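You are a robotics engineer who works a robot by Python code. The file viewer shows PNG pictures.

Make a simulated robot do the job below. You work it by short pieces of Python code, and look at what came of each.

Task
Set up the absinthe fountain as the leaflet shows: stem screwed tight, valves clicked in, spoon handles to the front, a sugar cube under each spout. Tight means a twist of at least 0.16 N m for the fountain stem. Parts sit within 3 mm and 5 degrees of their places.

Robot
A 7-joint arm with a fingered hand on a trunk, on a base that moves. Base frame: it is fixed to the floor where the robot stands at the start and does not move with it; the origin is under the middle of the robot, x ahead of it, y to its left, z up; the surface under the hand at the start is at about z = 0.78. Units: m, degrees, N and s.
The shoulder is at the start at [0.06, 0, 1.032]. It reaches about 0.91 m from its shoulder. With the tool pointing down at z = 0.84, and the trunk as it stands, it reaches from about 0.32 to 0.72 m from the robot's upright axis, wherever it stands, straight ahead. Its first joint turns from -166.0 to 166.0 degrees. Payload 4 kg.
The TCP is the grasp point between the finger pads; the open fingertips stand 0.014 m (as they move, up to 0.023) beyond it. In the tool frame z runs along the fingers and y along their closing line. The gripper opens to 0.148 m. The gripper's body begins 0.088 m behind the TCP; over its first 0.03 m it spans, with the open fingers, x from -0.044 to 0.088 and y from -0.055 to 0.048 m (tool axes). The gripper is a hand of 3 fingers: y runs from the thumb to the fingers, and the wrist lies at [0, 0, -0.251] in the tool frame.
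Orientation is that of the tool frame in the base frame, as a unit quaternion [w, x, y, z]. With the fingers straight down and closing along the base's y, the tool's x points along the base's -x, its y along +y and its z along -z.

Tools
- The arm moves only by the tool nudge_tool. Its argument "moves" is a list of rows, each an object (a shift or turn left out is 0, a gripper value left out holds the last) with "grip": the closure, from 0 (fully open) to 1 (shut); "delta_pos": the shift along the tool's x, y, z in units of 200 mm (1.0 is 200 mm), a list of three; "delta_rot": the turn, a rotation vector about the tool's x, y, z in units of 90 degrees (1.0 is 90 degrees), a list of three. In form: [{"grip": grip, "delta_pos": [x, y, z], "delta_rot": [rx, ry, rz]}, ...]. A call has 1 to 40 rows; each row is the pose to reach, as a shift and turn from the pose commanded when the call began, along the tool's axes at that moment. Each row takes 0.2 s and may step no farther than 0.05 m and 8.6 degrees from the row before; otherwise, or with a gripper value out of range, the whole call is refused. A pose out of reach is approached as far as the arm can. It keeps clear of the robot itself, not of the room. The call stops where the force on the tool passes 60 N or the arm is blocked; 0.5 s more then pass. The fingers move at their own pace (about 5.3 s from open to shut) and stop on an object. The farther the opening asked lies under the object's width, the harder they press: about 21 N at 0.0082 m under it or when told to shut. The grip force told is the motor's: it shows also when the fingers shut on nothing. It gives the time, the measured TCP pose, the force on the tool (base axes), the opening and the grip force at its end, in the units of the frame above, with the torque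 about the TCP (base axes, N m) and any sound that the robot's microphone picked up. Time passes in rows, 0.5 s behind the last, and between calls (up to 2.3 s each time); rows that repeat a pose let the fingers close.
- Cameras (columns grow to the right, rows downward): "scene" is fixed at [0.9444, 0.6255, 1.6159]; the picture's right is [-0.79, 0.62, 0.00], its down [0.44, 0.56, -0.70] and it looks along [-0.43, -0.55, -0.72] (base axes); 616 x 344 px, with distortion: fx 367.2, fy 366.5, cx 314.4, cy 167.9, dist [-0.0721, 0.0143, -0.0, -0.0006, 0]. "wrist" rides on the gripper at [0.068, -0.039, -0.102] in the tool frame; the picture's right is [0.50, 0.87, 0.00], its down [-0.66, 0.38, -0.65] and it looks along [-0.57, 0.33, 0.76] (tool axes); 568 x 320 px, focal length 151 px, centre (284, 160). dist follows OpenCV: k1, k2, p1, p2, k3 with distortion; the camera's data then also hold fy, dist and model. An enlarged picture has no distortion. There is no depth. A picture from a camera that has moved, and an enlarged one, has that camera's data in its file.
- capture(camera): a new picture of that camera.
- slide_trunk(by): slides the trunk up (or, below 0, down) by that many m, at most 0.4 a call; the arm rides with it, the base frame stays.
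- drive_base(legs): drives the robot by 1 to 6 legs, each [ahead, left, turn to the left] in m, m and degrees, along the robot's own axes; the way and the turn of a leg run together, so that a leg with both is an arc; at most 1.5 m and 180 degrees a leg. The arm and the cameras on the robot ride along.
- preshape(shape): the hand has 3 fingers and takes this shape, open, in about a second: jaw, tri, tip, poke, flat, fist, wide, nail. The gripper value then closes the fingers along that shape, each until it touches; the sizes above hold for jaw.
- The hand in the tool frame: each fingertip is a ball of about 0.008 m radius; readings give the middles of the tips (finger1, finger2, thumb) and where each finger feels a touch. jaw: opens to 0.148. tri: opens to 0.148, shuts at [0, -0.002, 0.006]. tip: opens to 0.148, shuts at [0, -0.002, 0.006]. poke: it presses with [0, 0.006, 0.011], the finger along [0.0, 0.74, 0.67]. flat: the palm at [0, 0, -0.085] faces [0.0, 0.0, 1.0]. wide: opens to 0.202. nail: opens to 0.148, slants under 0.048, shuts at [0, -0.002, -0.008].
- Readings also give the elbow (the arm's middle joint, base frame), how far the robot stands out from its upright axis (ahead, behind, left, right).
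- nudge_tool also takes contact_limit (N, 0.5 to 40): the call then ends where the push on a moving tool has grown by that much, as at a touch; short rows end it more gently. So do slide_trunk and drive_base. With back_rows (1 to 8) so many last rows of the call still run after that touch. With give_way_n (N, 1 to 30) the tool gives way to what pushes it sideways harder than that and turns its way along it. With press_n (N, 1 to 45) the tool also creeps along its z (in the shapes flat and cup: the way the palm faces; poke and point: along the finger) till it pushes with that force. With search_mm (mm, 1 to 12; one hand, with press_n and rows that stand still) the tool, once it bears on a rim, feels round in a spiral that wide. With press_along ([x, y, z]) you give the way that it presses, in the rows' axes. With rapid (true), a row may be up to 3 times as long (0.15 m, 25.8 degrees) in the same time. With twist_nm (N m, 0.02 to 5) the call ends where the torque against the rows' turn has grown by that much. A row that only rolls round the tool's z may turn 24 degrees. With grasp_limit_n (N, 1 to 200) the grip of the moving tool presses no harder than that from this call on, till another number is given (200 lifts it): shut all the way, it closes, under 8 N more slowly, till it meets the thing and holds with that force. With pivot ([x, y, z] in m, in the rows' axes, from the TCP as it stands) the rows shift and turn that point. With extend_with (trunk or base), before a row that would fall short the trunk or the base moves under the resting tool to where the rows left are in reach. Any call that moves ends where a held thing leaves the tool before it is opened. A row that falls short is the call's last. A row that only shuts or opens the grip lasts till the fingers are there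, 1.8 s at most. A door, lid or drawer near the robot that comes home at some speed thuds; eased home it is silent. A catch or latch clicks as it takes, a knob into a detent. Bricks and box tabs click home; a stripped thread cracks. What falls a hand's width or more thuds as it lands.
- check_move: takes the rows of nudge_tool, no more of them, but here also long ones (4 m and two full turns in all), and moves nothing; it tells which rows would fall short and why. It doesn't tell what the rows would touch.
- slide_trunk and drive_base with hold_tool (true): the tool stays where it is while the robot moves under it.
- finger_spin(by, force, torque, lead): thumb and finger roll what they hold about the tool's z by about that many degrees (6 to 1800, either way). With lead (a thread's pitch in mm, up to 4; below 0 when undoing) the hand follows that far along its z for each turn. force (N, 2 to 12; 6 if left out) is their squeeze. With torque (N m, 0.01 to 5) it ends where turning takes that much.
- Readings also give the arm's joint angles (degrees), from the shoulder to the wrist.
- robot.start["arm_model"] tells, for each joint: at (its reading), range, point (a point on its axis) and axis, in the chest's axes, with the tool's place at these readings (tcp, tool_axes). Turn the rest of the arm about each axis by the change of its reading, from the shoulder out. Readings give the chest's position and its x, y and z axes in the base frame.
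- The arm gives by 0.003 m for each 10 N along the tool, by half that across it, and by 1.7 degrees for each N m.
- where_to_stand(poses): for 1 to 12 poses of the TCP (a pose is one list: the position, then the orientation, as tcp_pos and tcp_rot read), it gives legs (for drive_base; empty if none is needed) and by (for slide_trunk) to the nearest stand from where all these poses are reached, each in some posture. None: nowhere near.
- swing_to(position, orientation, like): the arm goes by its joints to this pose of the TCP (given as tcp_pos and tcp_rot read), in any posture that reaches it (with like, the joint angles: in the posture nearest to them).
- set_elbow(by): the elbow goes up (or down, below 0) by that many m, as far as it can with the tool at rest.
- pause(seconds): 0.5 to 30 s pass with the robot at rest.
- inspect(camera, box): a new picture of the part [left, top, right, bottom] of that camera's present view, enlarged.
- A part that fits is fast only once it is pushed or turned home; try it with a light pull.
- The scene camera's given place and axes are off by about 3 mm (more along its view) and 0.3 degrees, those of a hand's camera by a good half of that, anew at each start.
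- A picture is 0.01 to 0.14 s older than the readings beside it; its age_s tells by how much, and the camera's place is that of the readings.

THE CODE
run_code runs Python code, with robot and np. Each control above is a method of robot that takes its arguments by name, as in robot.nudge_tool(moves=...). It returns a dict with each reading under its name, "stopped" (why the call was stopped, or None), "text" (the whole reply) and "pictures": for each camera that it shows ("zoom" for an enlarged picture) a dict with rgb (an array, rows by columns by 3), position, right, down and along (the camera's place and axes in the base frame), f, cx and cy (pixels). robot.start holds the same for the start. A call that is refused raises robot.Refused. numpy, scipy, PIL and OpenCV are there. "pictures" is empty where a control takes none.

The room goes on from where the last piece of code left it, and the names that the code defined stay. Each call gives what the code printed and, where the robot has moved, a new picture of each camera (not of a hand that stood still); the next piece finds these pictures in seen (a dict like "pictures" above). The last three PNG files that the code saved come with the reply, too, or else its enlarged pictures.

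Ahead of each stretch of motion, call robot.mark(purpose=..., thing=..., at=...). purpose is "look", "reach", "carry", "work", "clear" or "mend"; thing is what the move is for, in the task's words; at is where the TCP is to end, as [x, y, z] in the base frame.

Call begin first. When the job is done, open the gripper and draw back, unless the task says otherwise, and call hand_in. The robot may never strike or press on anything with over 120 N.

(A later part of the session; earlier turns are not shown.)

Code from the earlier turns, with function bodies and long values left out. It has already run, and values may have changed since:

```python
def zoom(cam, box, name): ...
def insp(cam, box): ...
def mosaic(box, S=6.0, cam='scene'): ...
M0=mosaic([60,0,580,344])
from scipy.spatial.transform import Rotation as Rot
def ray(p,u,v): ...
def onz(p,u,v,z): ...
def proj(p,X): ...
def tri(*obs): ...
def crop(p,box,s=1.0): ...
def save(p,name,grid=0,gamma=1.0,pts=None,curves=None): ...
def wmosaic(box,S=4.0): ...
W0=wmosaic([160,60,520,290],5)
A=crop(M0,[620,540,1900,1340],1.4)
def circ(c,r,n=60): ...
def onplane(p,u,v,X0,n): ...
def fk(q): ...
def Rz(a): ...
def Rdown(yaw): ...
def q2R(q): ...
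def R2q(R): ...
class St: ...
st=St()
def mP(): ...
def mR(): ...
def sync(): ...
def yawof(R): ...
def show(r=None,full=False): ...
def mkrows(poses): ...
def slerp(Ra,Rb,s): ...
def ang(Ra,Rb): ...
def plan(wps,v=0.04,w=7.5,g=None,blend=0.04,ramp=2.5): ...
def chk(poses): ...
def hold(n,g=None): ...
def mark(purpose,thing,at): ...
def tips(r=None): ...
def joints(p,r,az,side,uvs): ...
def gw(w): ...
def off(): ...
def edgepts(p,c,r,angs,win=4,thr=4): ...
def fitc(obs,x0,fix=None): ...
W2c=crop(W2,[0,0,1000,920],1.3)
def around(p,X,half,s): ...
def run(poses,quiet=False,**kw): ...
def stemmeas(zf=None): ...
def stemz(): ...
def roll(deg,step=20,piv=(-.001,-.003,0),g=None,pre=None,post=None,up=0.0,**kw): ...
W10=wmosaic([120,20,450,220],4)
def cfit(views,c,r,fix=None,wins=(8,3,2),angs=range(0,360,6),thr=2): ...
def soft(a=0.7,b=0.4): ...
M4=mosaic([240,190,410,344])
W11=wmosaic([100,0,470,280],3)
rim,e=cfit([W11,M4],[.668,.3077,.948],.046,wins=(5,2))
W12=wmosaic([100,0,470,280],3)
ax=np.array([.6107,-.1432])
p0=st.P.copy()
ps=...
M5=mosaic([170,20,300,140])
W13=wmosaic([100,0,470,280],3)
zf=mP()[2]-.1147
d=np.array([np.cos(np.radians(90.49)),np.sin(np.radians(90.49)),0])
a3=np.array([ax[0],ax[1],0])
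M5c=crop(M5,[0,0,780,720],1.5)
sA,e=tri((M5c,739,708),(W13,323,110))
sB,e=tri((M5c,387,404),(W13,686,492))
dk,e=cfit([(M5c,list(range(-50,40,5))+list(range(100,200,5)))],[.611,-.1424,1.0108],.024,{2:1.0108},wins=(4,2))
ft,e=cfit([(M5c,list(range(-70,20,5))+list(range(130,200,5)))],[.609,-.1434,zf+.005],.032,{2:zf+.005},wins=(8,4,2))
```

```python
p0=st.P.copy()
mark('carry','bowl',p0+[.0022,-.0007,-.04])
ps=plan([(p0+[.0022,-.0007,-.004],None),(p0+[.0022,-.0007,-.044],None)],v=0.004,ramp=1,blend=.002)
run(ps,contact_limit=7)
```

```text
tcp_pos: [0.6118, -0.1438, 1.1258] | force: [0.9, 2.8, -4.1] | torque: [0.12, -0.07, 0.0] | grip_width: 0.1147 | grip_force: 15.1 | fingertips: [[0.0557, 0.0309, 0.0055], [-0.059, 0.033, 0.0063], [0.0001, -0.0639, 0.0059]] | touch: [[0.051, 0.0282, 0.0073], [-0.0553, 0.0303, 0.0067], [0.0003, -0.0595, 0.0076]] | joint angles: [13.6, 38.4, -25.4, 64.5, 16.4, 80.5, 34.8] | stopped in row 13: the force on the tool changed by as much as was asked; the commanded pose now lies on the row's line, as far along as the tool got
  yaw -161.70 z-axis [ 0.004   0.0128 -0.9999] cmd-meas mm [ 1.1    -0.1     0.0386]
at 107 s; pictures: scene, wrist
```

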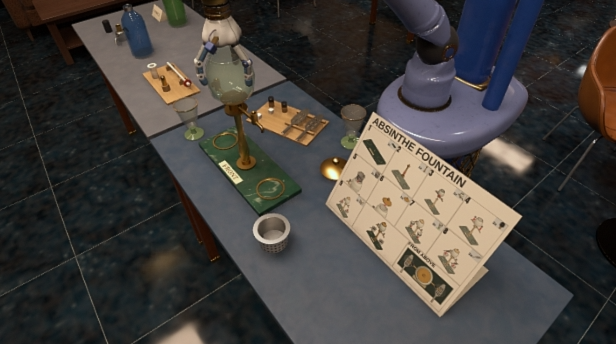

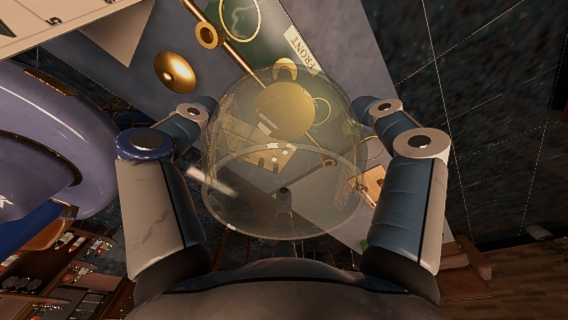

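```python
M6=mosaic([190,30,300,210])
rR,e=cfit([M0],[.6114,-.279,.8035],.0412,{2:.8035},wins=(2,1.5),angs=range(150,350,4));print(rR,e)
rL,e=cfit([M0],[.6091,-.008,.8035],.0412,{2:.8035},wins=(2,1.5),angs=range(150,350,4));print(rL,e)
print(np.degrees(np.arctan2(*(rL-rR)[1::-1])))
rR2,e=cfit([M6],[.6114,-.279,.8035],.0412,{2:.8035},wins=(2,1.5),angs=range(190,350,4));print(rR2,e)
rL2,e=cfit([M6],[.6091,-.008,.8035],.0412,{2:.8035},wins=(2,1.5),angs=range(150,350,4));print(rL2,e)
a3=np.array([.611,-.1428,0])
M6c=crop(M6,[80,230,520,620],2.6)
save(M6c,'a.png',100,0.7,pts=[a3+[0,0,1.0108+.049]+s*.1*d for s in (1,-1)]+[a3+[0,0,1.0108+.006]+s*.135*d for s in (1,-1)],curves=[circ(a3+[0,0,1.0108],.032)])
```

```text
[ 0.6111 -0.2792  0.8035  0.041 ] 6e-05
[ 0.6089 -0.009   0.8035  0.0409] 2e-05
90.46718953929036
[ 0.6111 -0.279   0.8035  0.0411] 5e-05
[ 0.609  -0.0088  0.8035  0.041 ] 0.0
at 107 s; pictures: a.png
```

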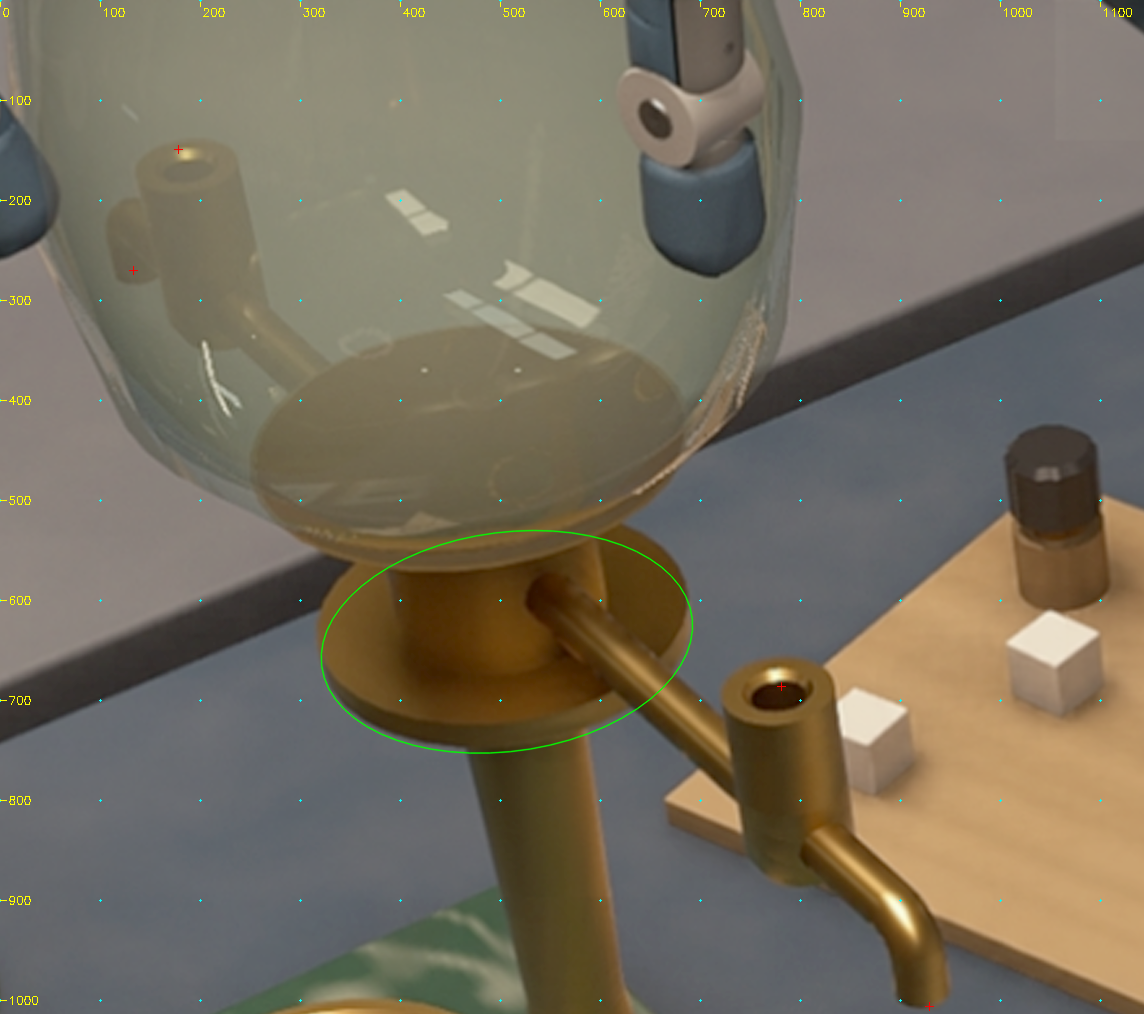

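```python
W14=wmosaic([100,0,470,280],3)
for dz in (0,.001):
    a,b=onz(M6c,779,686,1.059+dz),onz(M6c,188,166,1.059-dz);print(a,b,(a+b)/2,np.degrees(np.arctan2(*(a-b)[1::-1])),np.linalg.norm(a-b))
cA,e=cfit([W14],a,.0095,{2:1.0595},wins=(6,3,2));cB,e2=cfit([W14],b,.0095,{2:1.0585},wins=(4,2));print(cA,cB,e,e2,np.degrees(np.arctan2(*(cA-cB)[1::-1])))
wl,e=cfit([W14],rL[:3],.041,{2:.8035},wins=(2,1.5));wr,e=cfit([W14],rR[:3],.041,{2:.8035,3:.041},wins=(2,1.5),angs=range(-130,50,4));print(wl,wr,np.degrees(np.arctan2(*(wl-wr)[1::-1])))
save(crop(W14,[250,0,800,550],1.5),'a.png',0,0.9,curves=[circ(c[:3],c[3]) for c in (cA,cB,wl,wr)])
```

```text
[ 0.6098 -0.044   1.059 ] [ 0.6126 -0.2378  1.059 ] [ 0.6112 -0.1409  1.059 ] 90.81787432335506 0.19390516924332127
[ 0.6104 -0.0428  1.06  ] [ 0.612  -0.2394  1.058 ] [ 0.6112 -0.1411  1.059 ] 90.45781877225144 0.19665425317842694
[ 0.6116 -0.0435  1.0595  0.0091] [ 0.612  -0.239   1.0585  0.0092] 2e-05 0.00024 90.12269072131056
[ 0.6117 -0.0075  0.8035  0.0412] [ 0.6105 -0.2793  0.8035  0.041 ] 89.75653776362614
at 107 s; pictures: a.png
```

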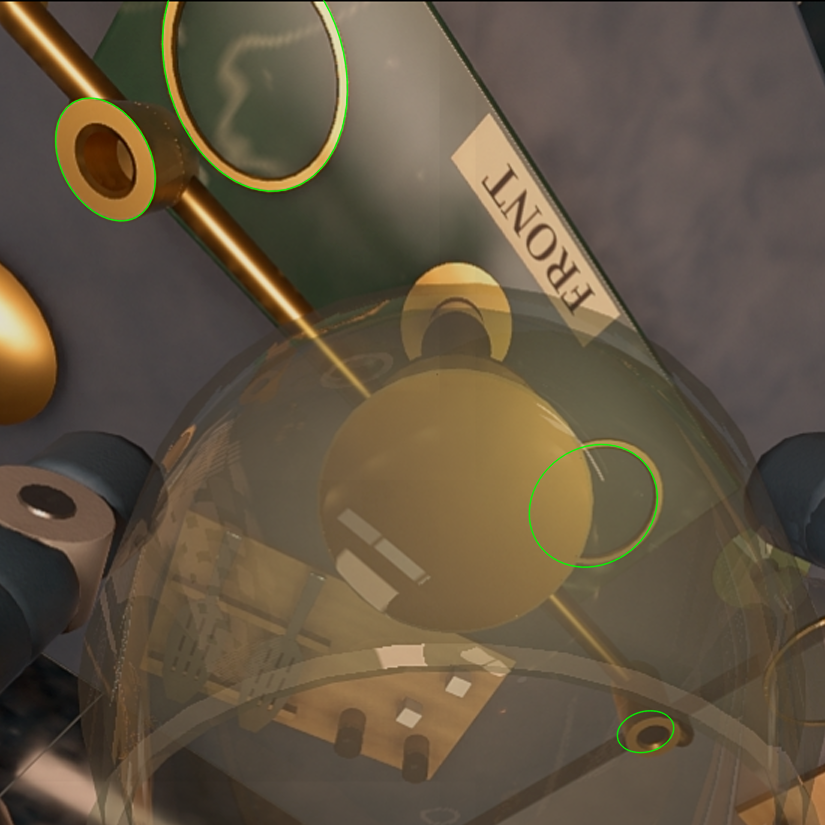

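```python
def Rx(a): return Rot.from_euler('x',a,degrees=True).as_matrix()
def Rt(yaw,t): return Rdown(yaw)@Rx(-t)
def tcpfor(G,R,o=(0,0,.006)): return np.array(G,float)-R@np.array(o)
v2,e=tri((A,1014,101),(W0,315,256),(W2c,355,226));print(v2,e)
v1,e=tri((A,903,58),(W2c,204,195));print(v1,e)
p0=st.P.copy()
mark('clear','bowl',p0+[0,0,.085])
ps=hold(1,0.0)+plan([(p0+[0,0,.082],None)],v=0.03,g=0.0,ramp=1.5)
# continue without stopping: build the whole path, fingers start closing once clear of the rim
Rv=Rt(199,6);T=tcpfor([v2[0],v2[1],.8185],Rv)
ps=plan([(p0+[0,0,.10],None),([.44,-.25,1.19],Rv),(T+[0,0,.13],None),(T+[0,0,.04],None)],v=0.035,blend=[.015,.06,.05])
ps=[(P,R,0.0 if np.linalg.norm(P[:2]-p0[:2])<.02 else gw(.038)) for P,R,g in ps]
ps=hold(1,0.0)+ps
chk(ps)
mark('reach','valve',T)
run(ps)
```

```text
[ 0.3506 -0.3056  0.8274] [0.0003, 0.0017, 0.0018]
[ 0.3703 -0.363   0.8265] [0.0002, 0.0002]
22 rows: every row is in reach
fingertips at the last pose, as now bent (base frame): [[0.41, -0.316, 0.86], [0.303, -0.354, 0.86], [0.327, -0.244, 0.85]]
tcp_pos: [0.348, -0.3041, 0.8629] | force: [-0.2, -0.4, 0.9] | torque: [-0.01, -0.03, -0.01] | grip_width: 0.0386 | grip_force: 0.0 | fingertips: [[0.0233, 0.0122, 0.0062], [-0.0231, 0.0141, 0.0063], [0.0002, -0.027, 0.0064]] | joint angles: [46.2, 44.4, -18.2, 107.3, 26.6, 26.4, -11.4]
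  yaw -161.09 z-axis [ 0.0341 -0.0956 -0.9948] cmd-meas mm [ 2.3832 -0.9105  1.5671]
at 113 s; pictures: scene, wrist
```

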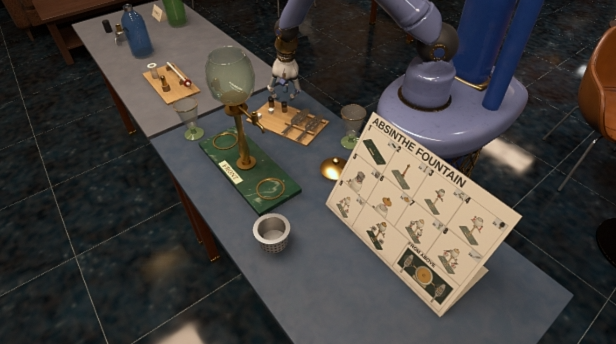

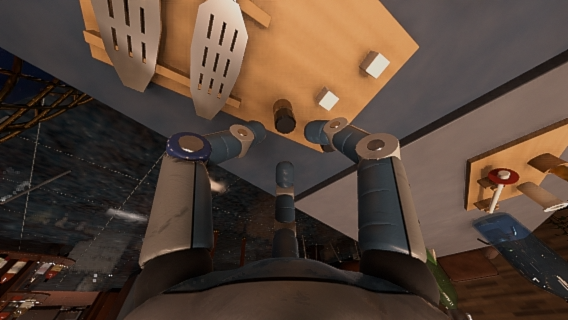

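```python
W15=wmosaic([70,0,430,170],4.5);
M7=mosaic([190,30,345,210])
vv,e=cfit([(W15,range(150,330,6)),(M7,range(150,330,6))],[.3506,-.3056,.8265],.011,wins=(6,3,2));print(vv,e)
save(W15,'a.png',100,0.7,curves=[circ(vv[:3],vv[3])])
M7c=crop(M7,[80,230,520,620],2.6)
rim,e=cfit([M7],[.611,-.1428,1.179],.046,{2:1.179},wins=(3,2));print(rim,e)
save(M7c,'b.png',100,0.7,pts=[a3+[0,0,1.0108+.048]+s*.098*d for s in (1,-1)]+[a3+[0,0,1.0108+.006]+s*.135*d for s in (1,-1)],curves=[circ(a3+[0,0,1.0108],.032)])
```

```text
[ 0.3502 -0.3068  0.8258  0.01  ] 0.00013
[ 0.612  -0.1403  1.179   0.0453] 0.00014
at 113 s; pictures: a.png, b.png
```

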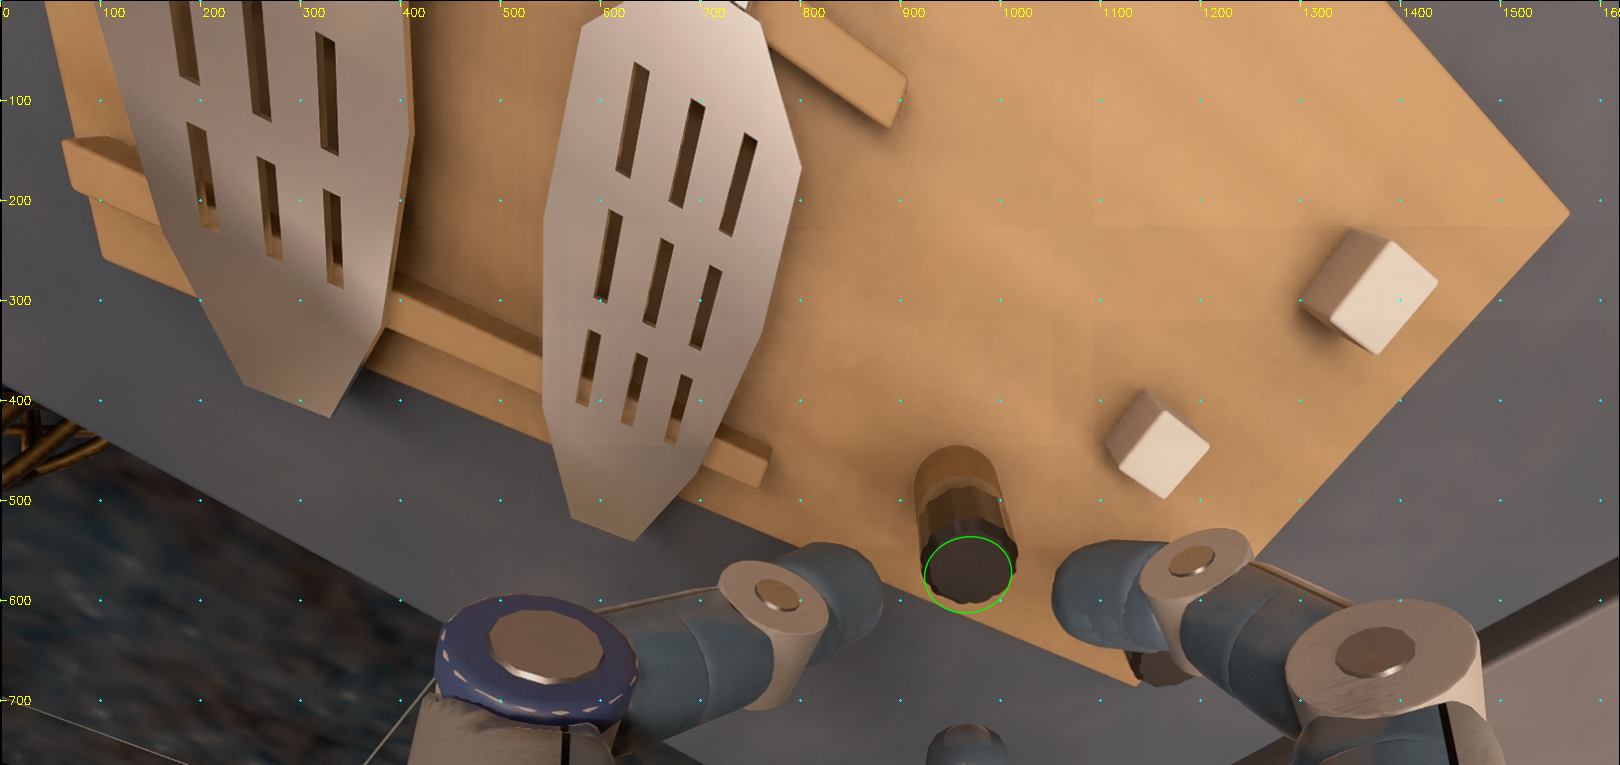

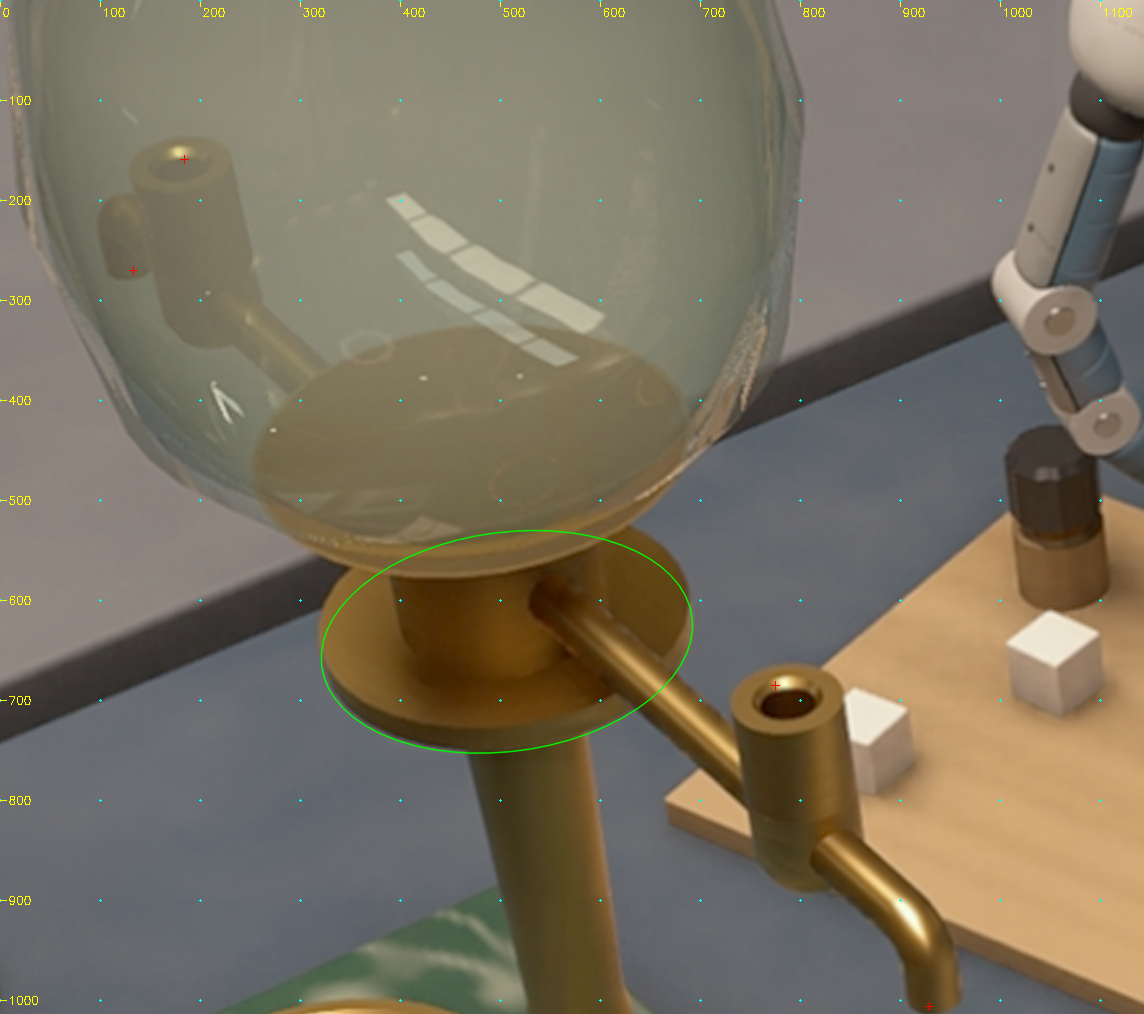

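```python
for z in (1.057,1.058,1.059):
    a,b=onz(M7c,788,698,z),onz(M7c,182,164,z);print(a,b,(a+b)/2,np.degrees(np.arctan2(*(a-b)[1::-1])),np.linalg.norm(a-b))
v2,e=tri((A,1014,101),(W15,968,570));print(v2,e)
soft(0.8,0.3)
T=tcpfor([v2[0],v2[1],.818],Rv)
mark('reach','valve',T)
ps=plan([(T+[0,0,.02],Rv),(T,None)],v=0.015,g=gw(.034),blend=.01)+[(T,Rv,1.0)]*3
run(ps,grasp_limit_n=14)
W16=wmosaic([220,80,350,190],6);save(W16,'a.png',50,0.6)
```

```text
[ 0.6092 -0.0428  1.057 ] [ 0.6119 -0.2422  1.057 ] [ 0.6105 -0.1425  1.057 ] 90.8011854281244 0.19940667434953044
[ 0.6098 -0.0416  1.058 ] [ 0.6125 -0.2406  1.058 ] [ 0.6111 -0.1411  1.058 ] 90.8011854281244 0.19904989017642322
[ 0.6104 -0.0404  1.059 ] [ 0.6131 -0.2391  1.059 ] [ 0.6117 -0.1398  1.059 ] 90.80118542812437 0.19869310600331622
[ 0.352  -0.3041  0.8285] [0.0002, 0.0002]
tcp_pos: [0.3514, -0.3037, 0.8244] | force: [0.0, -0.8, 0.3] | mean force: [0.29, -0.3, 0.24] | torque: [0.0, 0.03, -0.05] | grip_width: 0.017 | grip_force: 13.8 | fingertips: [[0.0165, 0.0092, 0.0064], [-0.0142, 0.0074, 0.0045], [-0.0001, -0.0151, 0.005]] | touch: [[0.0106, 0.0071, 0.0053], [-0.0098, 0.0053, 0.0052], [0.0014, -0.0097, 0.0065]] | joint angles: [48.1, 49.6, -15.3, 105.8, 28.3, 22.2, -12.5]
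  yaw -161.09 z-axis [ 0.0341 -0.0956 -0.9948] cmd-meas mm [ 0.3656  0.1903 -0.4329]
at 116 s; pictures: scene, wrist, a.png
```

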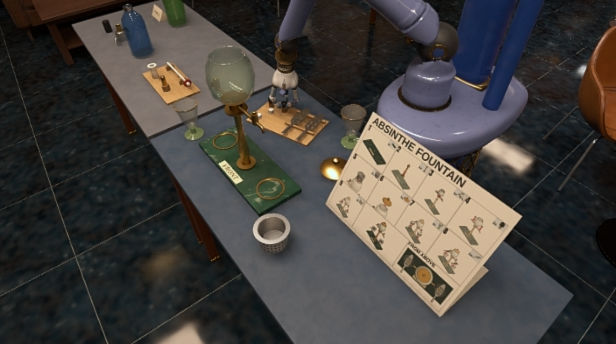

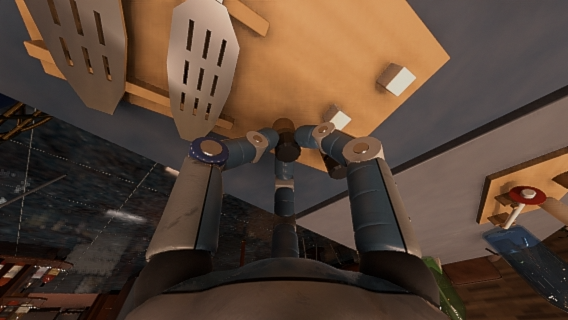

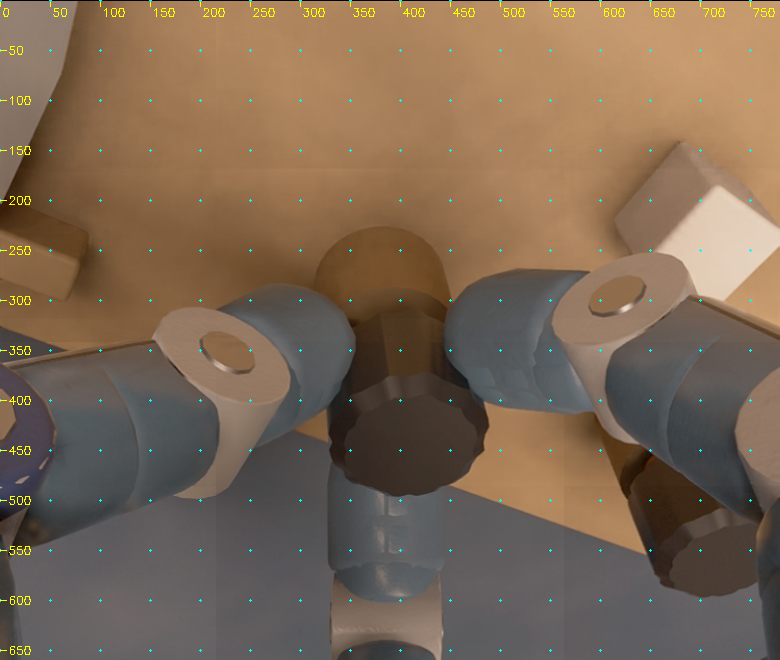

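```python
sL=np.array([.610,-.0433,1.058]);RL=Rt(180,6)
ov=(.001,.0015,.006)
T=tcpfor(sL+[0,0,.038],RL,ov);p0=st.P.copy()
ps=plan([(p0+[0,0,.06],None),([.46,-.04,1.08],RL),([.59,.01,1.11],None),(T,None)],v=0.035,blend=[.025,.06,.03],ramp=3)
chk(ps)
mark('carry','valve',T-[0,0,.025])
run(ps)
M8=mosaic([215,60,290,130]);M8c=crop(M8,[60,130,360,380],3.4);W17=wmosaic([220,60,350,190],6)
save(M8c,'a.png',100,0.6,pts=[sL]);save(W17,'b.png',50,0.6,pts=[sL])
```

```text
20 rows: every row is in reach
fingertips at the last pose, as now bent (base frame): [[0.625, -0.051, 1.096], [0.595, -0.049, 1.097], [0.609, -0.027, 1.094]]
tcp_pos: [0.6098, -0.0409, 1.1012] | force: [-0.5, 0.0, -0.6] | torque: [-0.01, -0.02, -0.02] | grip_width: 0.017 | grip_force: 13.8 | fingertips: [[0.0165, 0.0092, 0.0064], [-0.0135, 0.0081, 0.0049], [0.0005, -0.0135, 0.0053]] | touch: [[0.0114, 0.0077, 0.0051], [-0.0083, 0.0069, 0.0049], [0.0005, -0.0086, 0.0065]] | joint angles: [-9.7, 32.0, -35.8, 82.9, 13.5, 68.5, 64.0]
  yaw 179.77 z-axis [ 0.0038 -0.1018 -0.9948] cmd-meas mm [-0.8    -0.281   0.6103]
at 120 s; pictures: scene, wrist, a.png, b.png
```

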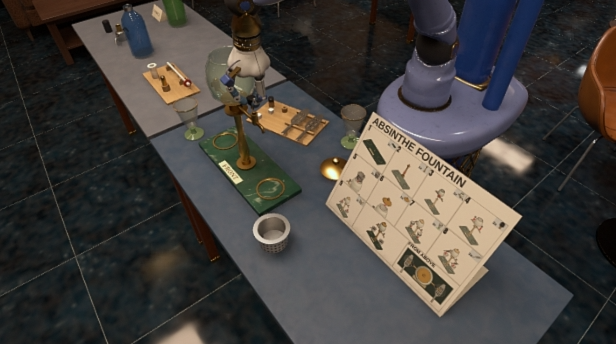

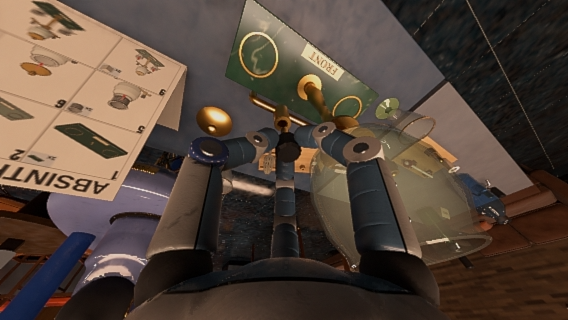

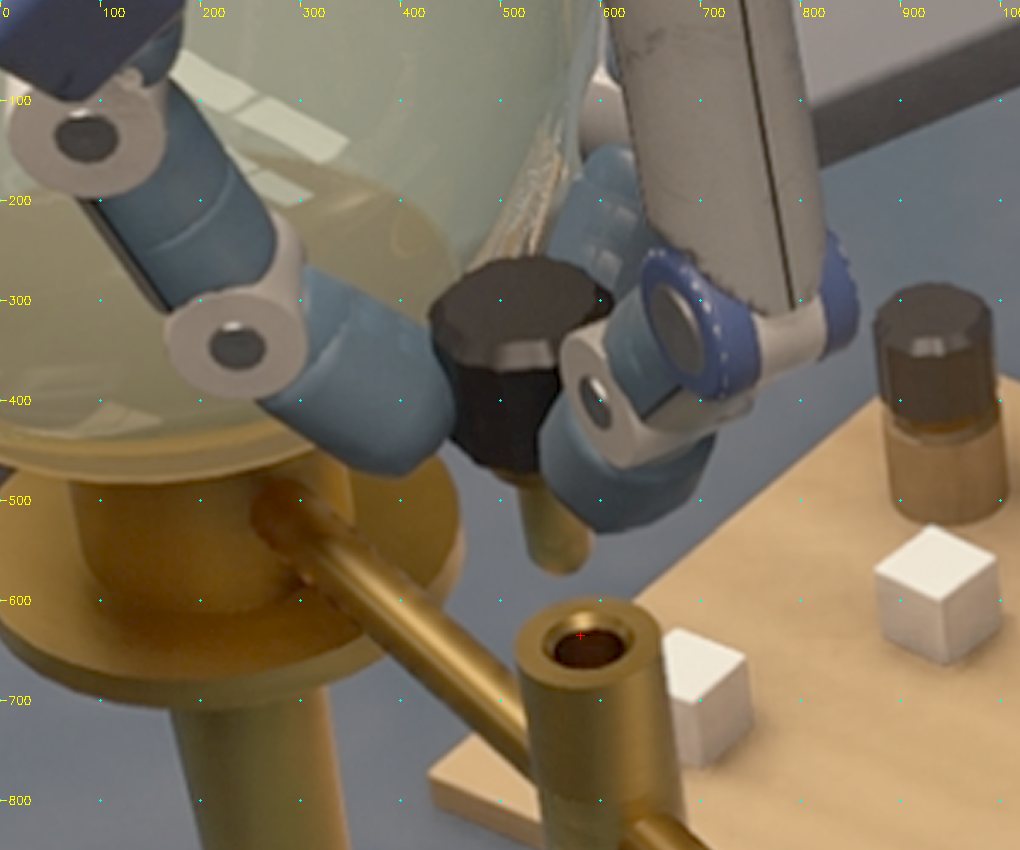

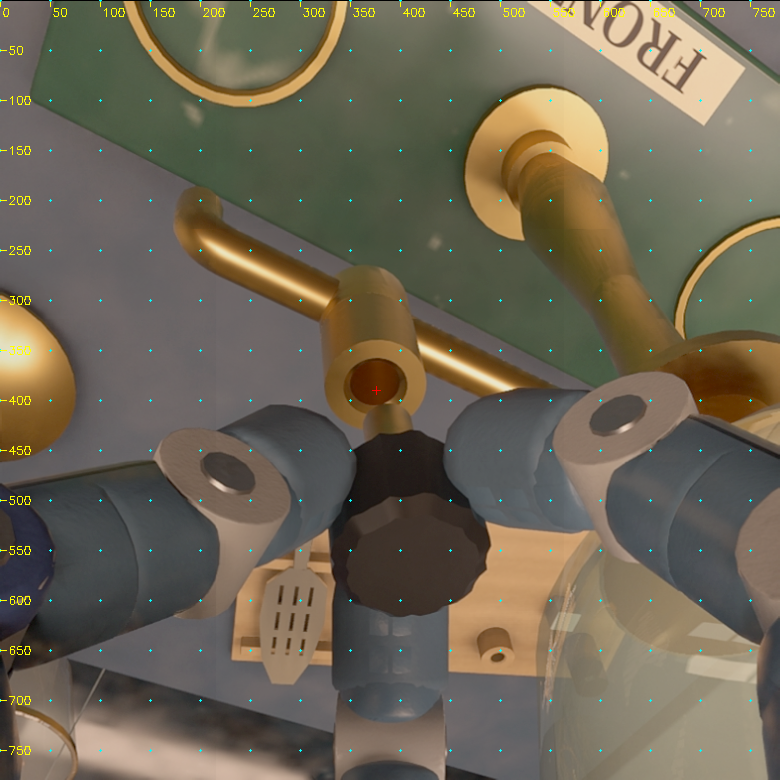

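```python
so,e1=tri((M8c,588,643),(W17,375,386));pt,e2=tri((M8c,560,555),(W17,386,423));kt,e3=tri((M8c,520,298),(W17,412,562))
print(so,e1,pt,e2,kt,e3,(so-pt)*1000,(kt-pt)*1000)
print('spout',tri((M7c,932,1001),(W17,199,205)), 'bend',tri((M7c,915,925),(W17,197,232)),'tube',tri((M7c,828,848),(W17,330,303)))
```

```text
[ 0.6094 -0.0433  1.0562] [0.0004, 0.0004] [ 0.6112 -0.0432  1.0705] [0.0001, 0.0001] [ 0.612  -0.0428  1.1075] [0.0006, 0.0006] [ -1.763   -0.0828 -14.2357] [ 0.8021  0.4438 37.0211]
spout (array([ 0.6101, -0.0072,  1.0179]), [0.0006, 0.0006]) bend (array([ 0.6114, -0.0073,  1.0342]), [0.0007, 0.0007]) tube (array([ 0.6099, -0.0354,  1.0315]), [0.0002, 0.0002])
at 120 s; pictures: none, as the robot has not moved
```

```python
p0=st.P.copy();dv=np.array([-.0017,0,0]);z0=mP()[2]
mark('work','valve',p0+dv+[0,0,-.031])
ps=plan([(p0+dv+[0,0,-.006],None),(p0+dv+[0,0,-.034],None)],v=0.004,ramp=1,blend=.002)
run(ps,contact_limit=5);print(mP()[2]-z0)
M8=mosaic([215,60,290,130]);M8c=crop(M8,[60,130,360,380],2.5);save(M8c,'a.png',100,0.6)
```

```text
tcp_pos: [0.607, -0.0409, 1.0721] | force: [-0.1, 1.8, 2.4] | torque: [0.01, 0.03, -0.01] | grip_width: 0.0173 | grip_force: 14.2 | fingertips: [[0.0147, 0.0084, 0.0047], [-0.0135, 0.0081, 0.0049], [0.0, -0.0139, 0.0061]] | touch: [[0.0105, 0.0073, 0.0044], [-0.0092, 0.0072, 0.0055], [0.0008, -0.0094, 0.0056]] | joint angles: [-9.5, 33.2, -35.0, 86.4, 14.3, 63.9, 63.5] | stopped in row 10: the force on the tool changed by as much as was asked; the commanded pose now lies on the row's line, as far along as the tool got
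  yaw 179.77 z-axis [ 0.0038 -0.1038 -0.9946] cmd-meas mm [ 0.3    -0.281   0.0437]
-0.029099999999999904
at 123 s; pictures: scene, wrist, a.png
```

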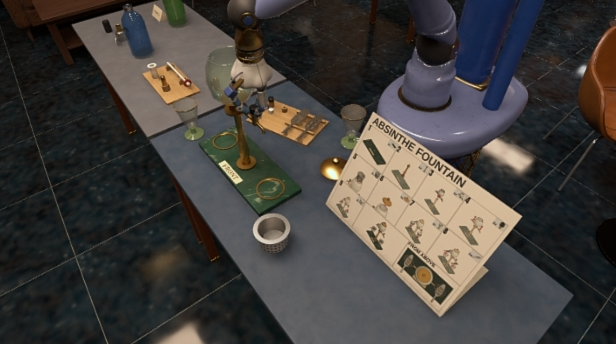

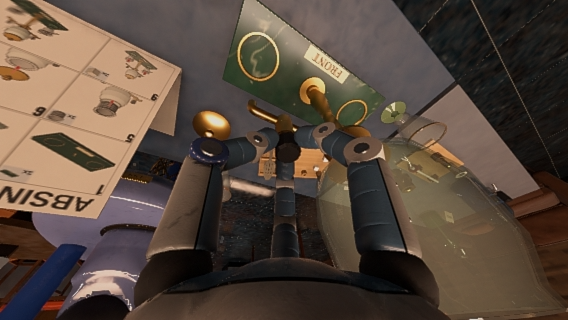

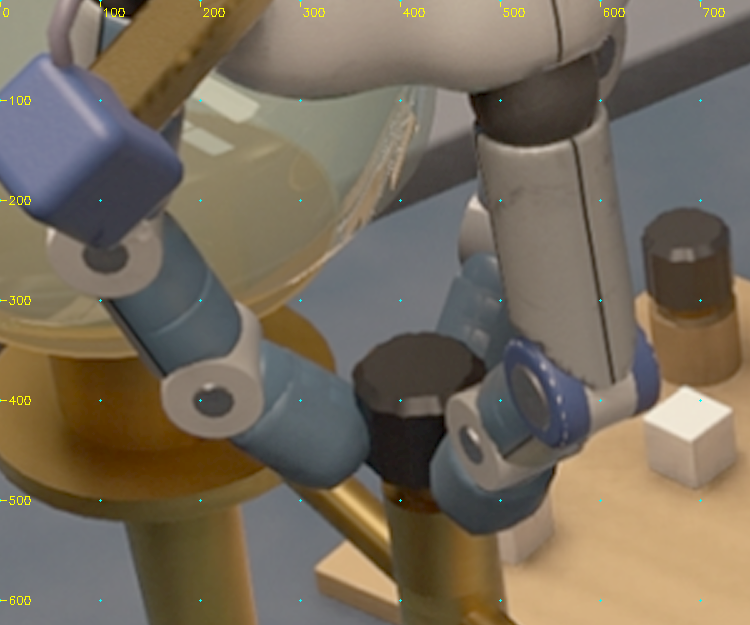

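```python
p0=st.P.copy()
mark('work','valve',p0+[0,0,-.003])
ps=[(p0+[0,0,-.001*i],st.R,None) for i in range(1,9)]
run(ps,contact_limit=12);print(mP()[2]-z0)
M8=mosaic([215,60,290,130]);M8c=crop(M8,[60,130,360,380],2.5);save(M8c,'a.png',100,0.6)
```

```text
tcp_pos: [0.6083, -0.0386, 1.0683] | force: [-1.4, 3.4, 12.5] | torque: [-0.05, -0.01, 0.0] | grip_width: 0.0176 | grip_force: 14.0 | fingertips: [[0.0147, 0.0084, 0.0047], [-0.0135, 0.0081, 0.0049], [0.0, -0.0151, 0.007]] | touch: [[0.0109, 0.0065, 0.005], [-0.009, 0.0063, 0.0054], [0.0011, -0.0102, 0.0066]] | joint angles: [-9.6, 33.5, -34.9, 86.7, 14.4, 63.2, 63.6] | heard: snap
  yaw 179.77 z-axis [ 0.0058 -0.1038 -0.9946] cmd-meas mm [-1.     -2.581  -4.1563]
-0.03289999999999993
at 125 s; pictures: scene, wrist, a.png
```

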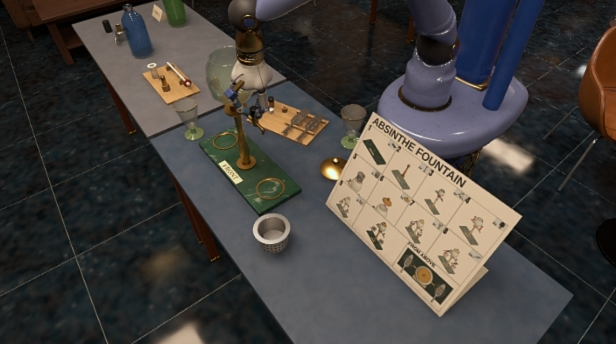

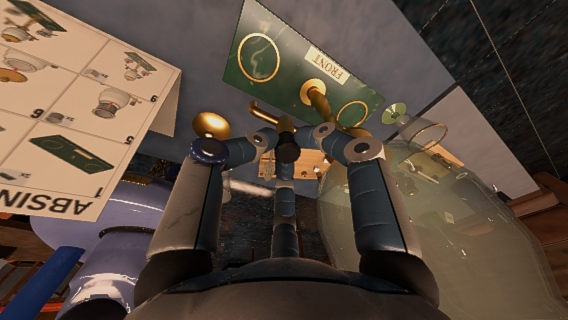

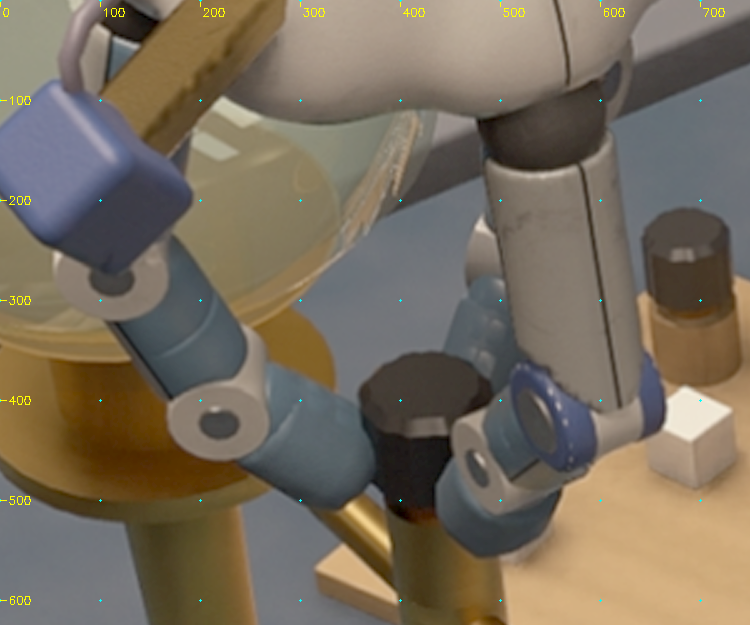

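```python
p0=st.P.copy()
mark('work','valve',p0+[0,0,.0065])
ps=[(p0+[0.0003,0,dz],st.R,None) for dz in (.002,.004,.0055,.0065,.0065,.0065)]
run(ps);print(mP()[2]-z0)
M8=mosaic([215,60,290,130]);M8c=crop(M8,[60,130,360,380],2.5);save(M8c,'a.png',100,0.6)
```

```text
tcp_pos: [0.6081, -0.04, 1.0702] | force: [0.7, 1.7, 3.1] | mean force: [-0.47, 1.74, 2.91] | torque: [0.02, 0.02, -0.02] | grip_width: 0.0177 | grip_force: 14.6 | fingertips: [[0.0147, 0.0084, 0.0047], [-0.0135, 0.0081, 0.0049], [0.0, -0.0151, 0.007]] | touch: [[0.0119, 0.007, 0.0055], [-0.0095, 0.0072, 0.0048], [0.0008, -0.0103, 0.0059]] | joint angles: [-9.5, 33.4, -34.9, 86.4, 14.4, 63.8, 63.6]
  yaw 179.77 z-axis [ 0.0018 -0.1018 -0.9948] cmd-meas mm [-0.5    -1.181   0.4437]
-0.030999999999999917
at 126 s; pictures: scene, wrist, a.png
```

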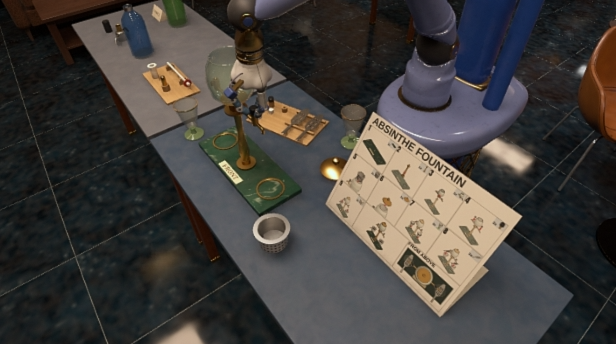

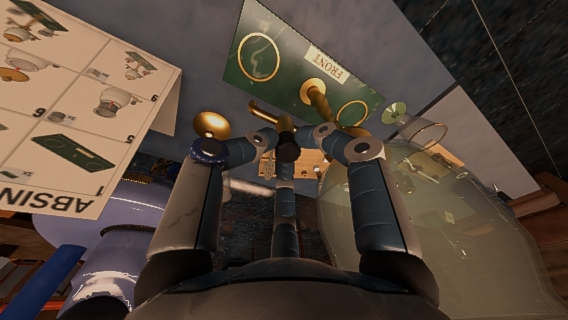

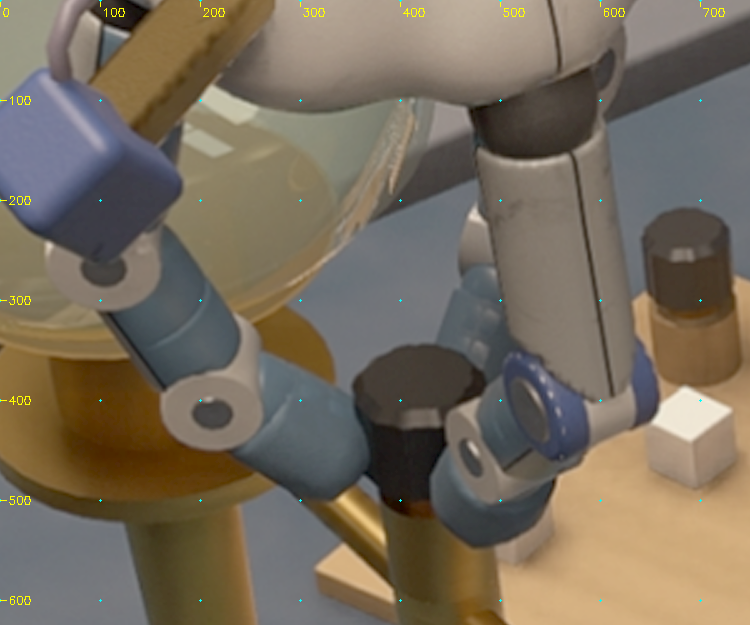

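```python
p0=st.P.copy()
mark('work','valve',p0+[0,0,.003])
ps=[(p0+[0.0,0,dz],st.R,None) for dz in (.0016,.0032,.0032,.0032)]
run(ps);print(mP()[2]-z0)
M8=mosaic([215,60,290,130]);M8c=crop(M8,[160,230,310,380],3);save(M8c,'a.png',0,0.6)
```

```text
tcp_pos: [0.6076, -0.0419, 1.0721] | force: [-0.5, -0.6, -1.1] | mean force: [-0.51, 0.26, -0.9] | torque: [0.05, 0.01, -0.02] | grip_width: 0.0169 | grip_force: 14.0 | fingertips: [[0.0147, 0.0084, 0.0047], [-0.014, 0.0084, 0.0062], [0.0008, -0.0139, 0.0063]] | touch: [[0.0103, 0.0076, 0.0053], [-0.0089, 0.0074, 0.0051], [0.001, -0.0088, 0.0064]] | joint angles: [-9.5, 33.2, -35.0, 86.2, 14.3, 64.1, 63.6]
  yaw 179.54 z-axis [-0.0004 -0.1038 -0.9946] cmd-meas mm [-0.      0.719   1.7437]
-0.029099999999999904
at 127 s; pictures: scene, wrist, a.png
```

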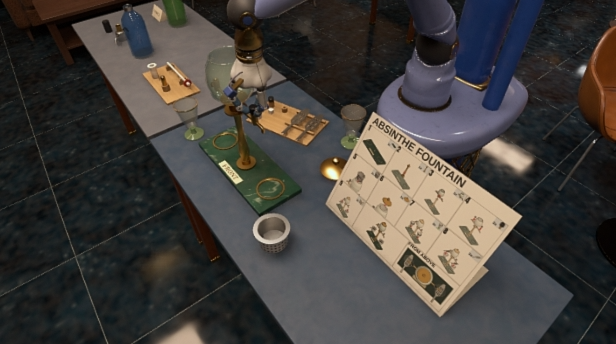

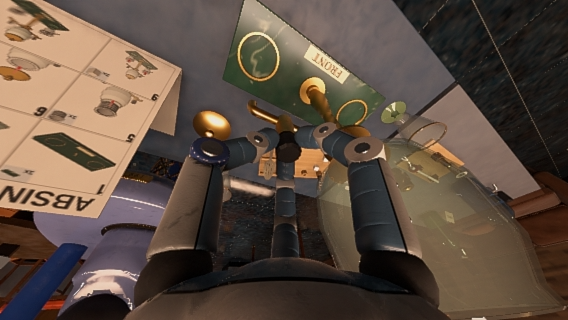

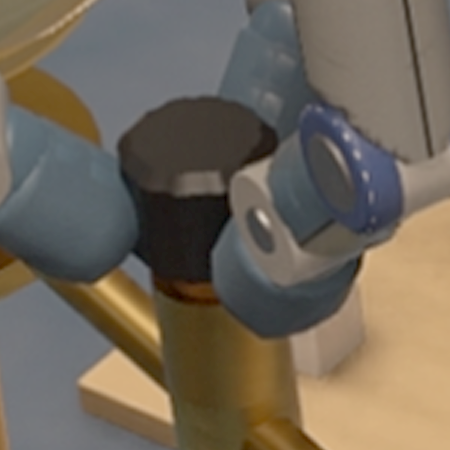

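```python
p0=st.P.copy()
v1=onz(A,903,58,.8285);print(v1)
Rv=Rt(290,6);T=tcpfor([v1[0],v1[1],.818],Rv)
ps=hold(1,gw(.036))+plan([(p0+[0,.002,.028],None),([.585,.015,1.115],None),([.45,-.06,1.07],Rt(205,6)),(T+[0,0,.10],Rv),(T+[0,0,.035],None)],v=0.035,blend=[.008,.03,.06,.04],ramp=3)
chk(ps)
mark('reach','valve',T)
run(ps)
W18=wmosaic([220,60,350,190],6);save(W18,'a.png',50,0.6,pts=[v1])
M7=mosaic([190,30,345,210]);M7c=crop(M7,[80,230,520,620],2.6)
save(M7c,'b.png',100,0.7,pts=[[.6092,-.0428,1.057],[.6119,-.2422,1.057]])
```

```text
[ 0.3717 -0.3602  0.8285]
24 rows: every row is in reach
fingertips at the last pose, as now bent (base frame): [[0.374, -0.343, 0.853], [0.383, -0.369, 0.852], [0.358, -0.365, 0.85]]
tcp_pos: [0.369, -0.3602, 0.8581] | force: [-0.3, -0.6, -0.4] | torque: [-0.01, 0.03, 0.0] | grip_width: 0.0361 | grip_force: 0.1 | fingertips: [[0.0227, 0.0131, 0.0055], [-0.0221, 0.0124, 0.0059], [0.0002, -0.0249, 0.0057]] | joint angles: [57.2, 53.4, -11.3, 86.2, 22.5, 42.5, -100.8]
  yaw -70.02 z-axis [ 0.1     0.0348 -0.9944] cmd-meas mm [ 2.1261 -0.2518  0.8671]
at 133 s; pictures: scene, wrist, a.png, b.png
```

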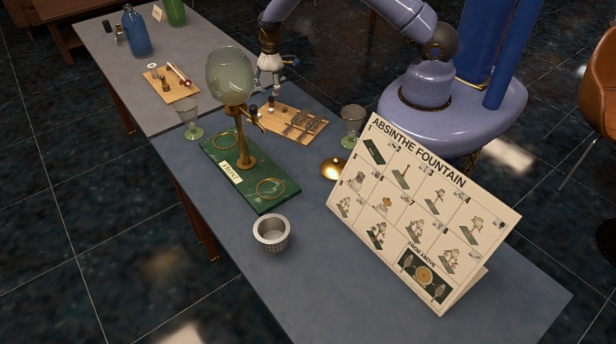

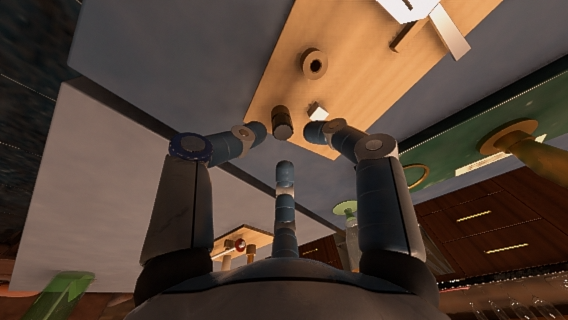

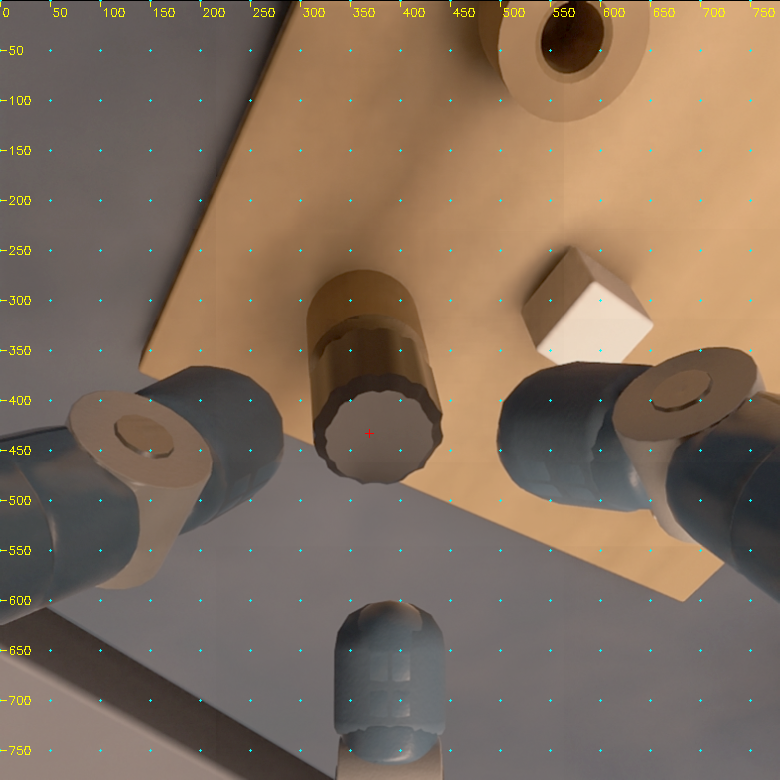

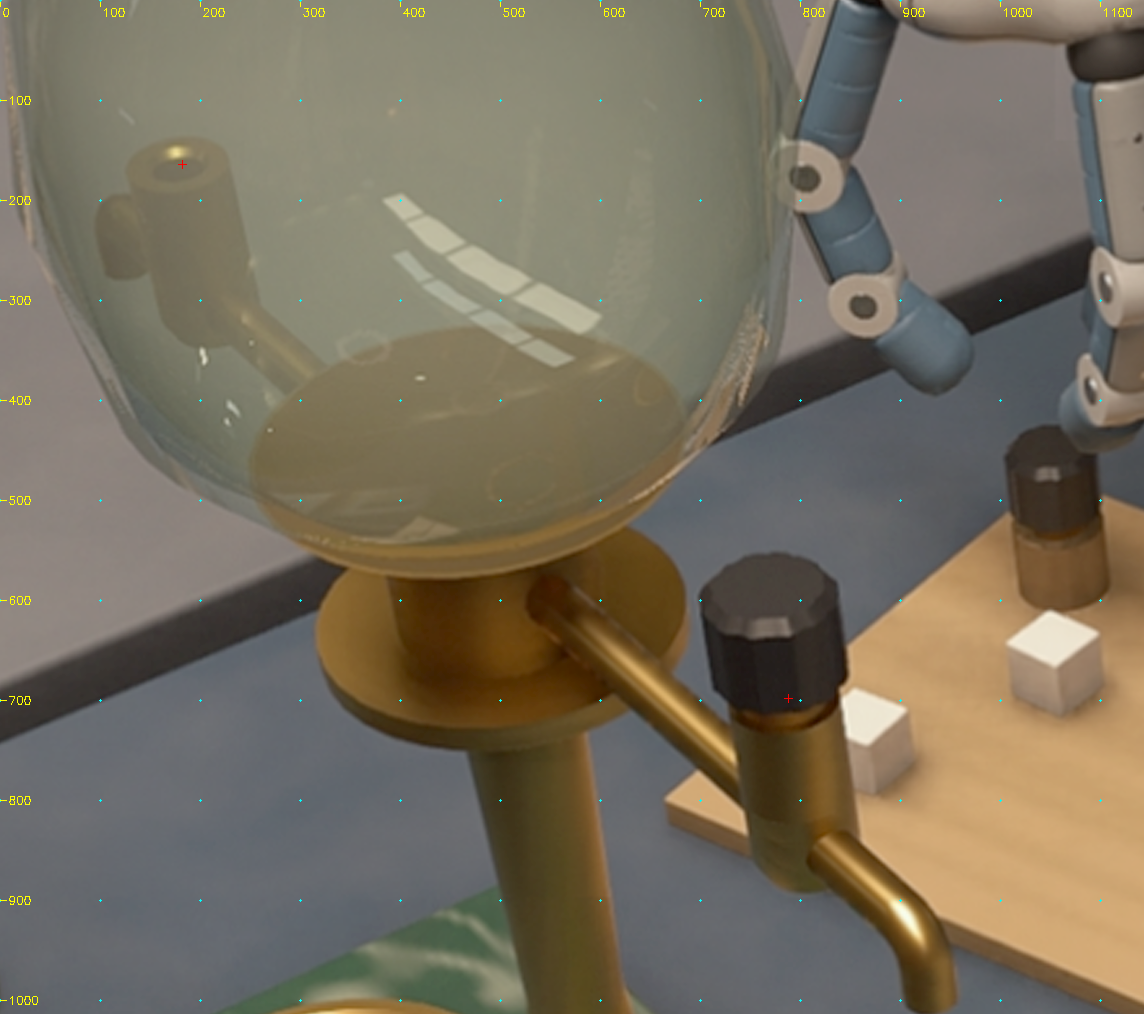

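```python
v1,e=tri((A,903,58),(W18,380,437));print(v1,e,onz(W18,380,437,.828))
v1=(v1+onz(W18,380,437,.828))/2
soft(0.8,0.3)
T=tcpfor([v1[0],v1[1],.818],Rv)
mark('reach','valve',T)
ps=plan([(T+[0,0,.02],Rv),(T,None)],v=0.015,g=gw(.033),blend=.01)+[(T,Rv,1.0)]*3
run(ps,grasp_limit_n=14)
assert len(st.r['touch'])==3 and all(t is not None for t in st.r['touch']) and st.r['grip_width']>.014
sR=np.array([.6125,-.2428,1.057]);RR=Rt(0,6)
T=tcpfor(sR+[0,0,.034],RR,ov);p0=st.P.copy()
ps=plan([(p0+[0,0,.06],None),([.50,-.33,1.07],Rt(340,6)),([.595,-.285,1.10],Rt(0,6)),(T,None)],v=0.035,blend=[.025,.05,.025],ramp=3)
chk(ps)
```

```text
[ 0.3727 -0.3588  0.8298] [0.0002, 0.0002] [ 0.3739 -0.3597  0.828 ]
tcp_pos: [0.3733, -0.3592, 0.8226] | force: [-0.8, 0.4, -0.8] | mean force: [-0.74, -0.55, -0.05] | torque: [-0.03, 0.07, 0.03] | grip_width: 0.017 | grip_force: 9.5 | fingertips: [[0.0125, 0.0071, 0.0048], [-0.0153, 0.0089, 0.0054], [-0.0003, -0.015, 0.0061]] | touch: [[0.0071, 0.005, 0.0045], [-0.0111, 0.0061, 0.0048], [-0.0012, -0.0113, 0.006]] | joint angles: [57.6, 57.5, -10.1, 85.0, 23.0, 39.4, -101.0]
  yaw -70.02 z-axis [ 0.0988  0.0332 -0.9946] cmd-meas mm [-0.6044 -0.2822  1.3671]
16 rows: every row is in reach
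fingertips at the last pose, as now bent (base frame): [[0.603, -0.238, 1.091], [0.63, -0.235, 1.091], [0.615, -0.261, 1.088]]
at 136 s; pictures: scene, wrist
```

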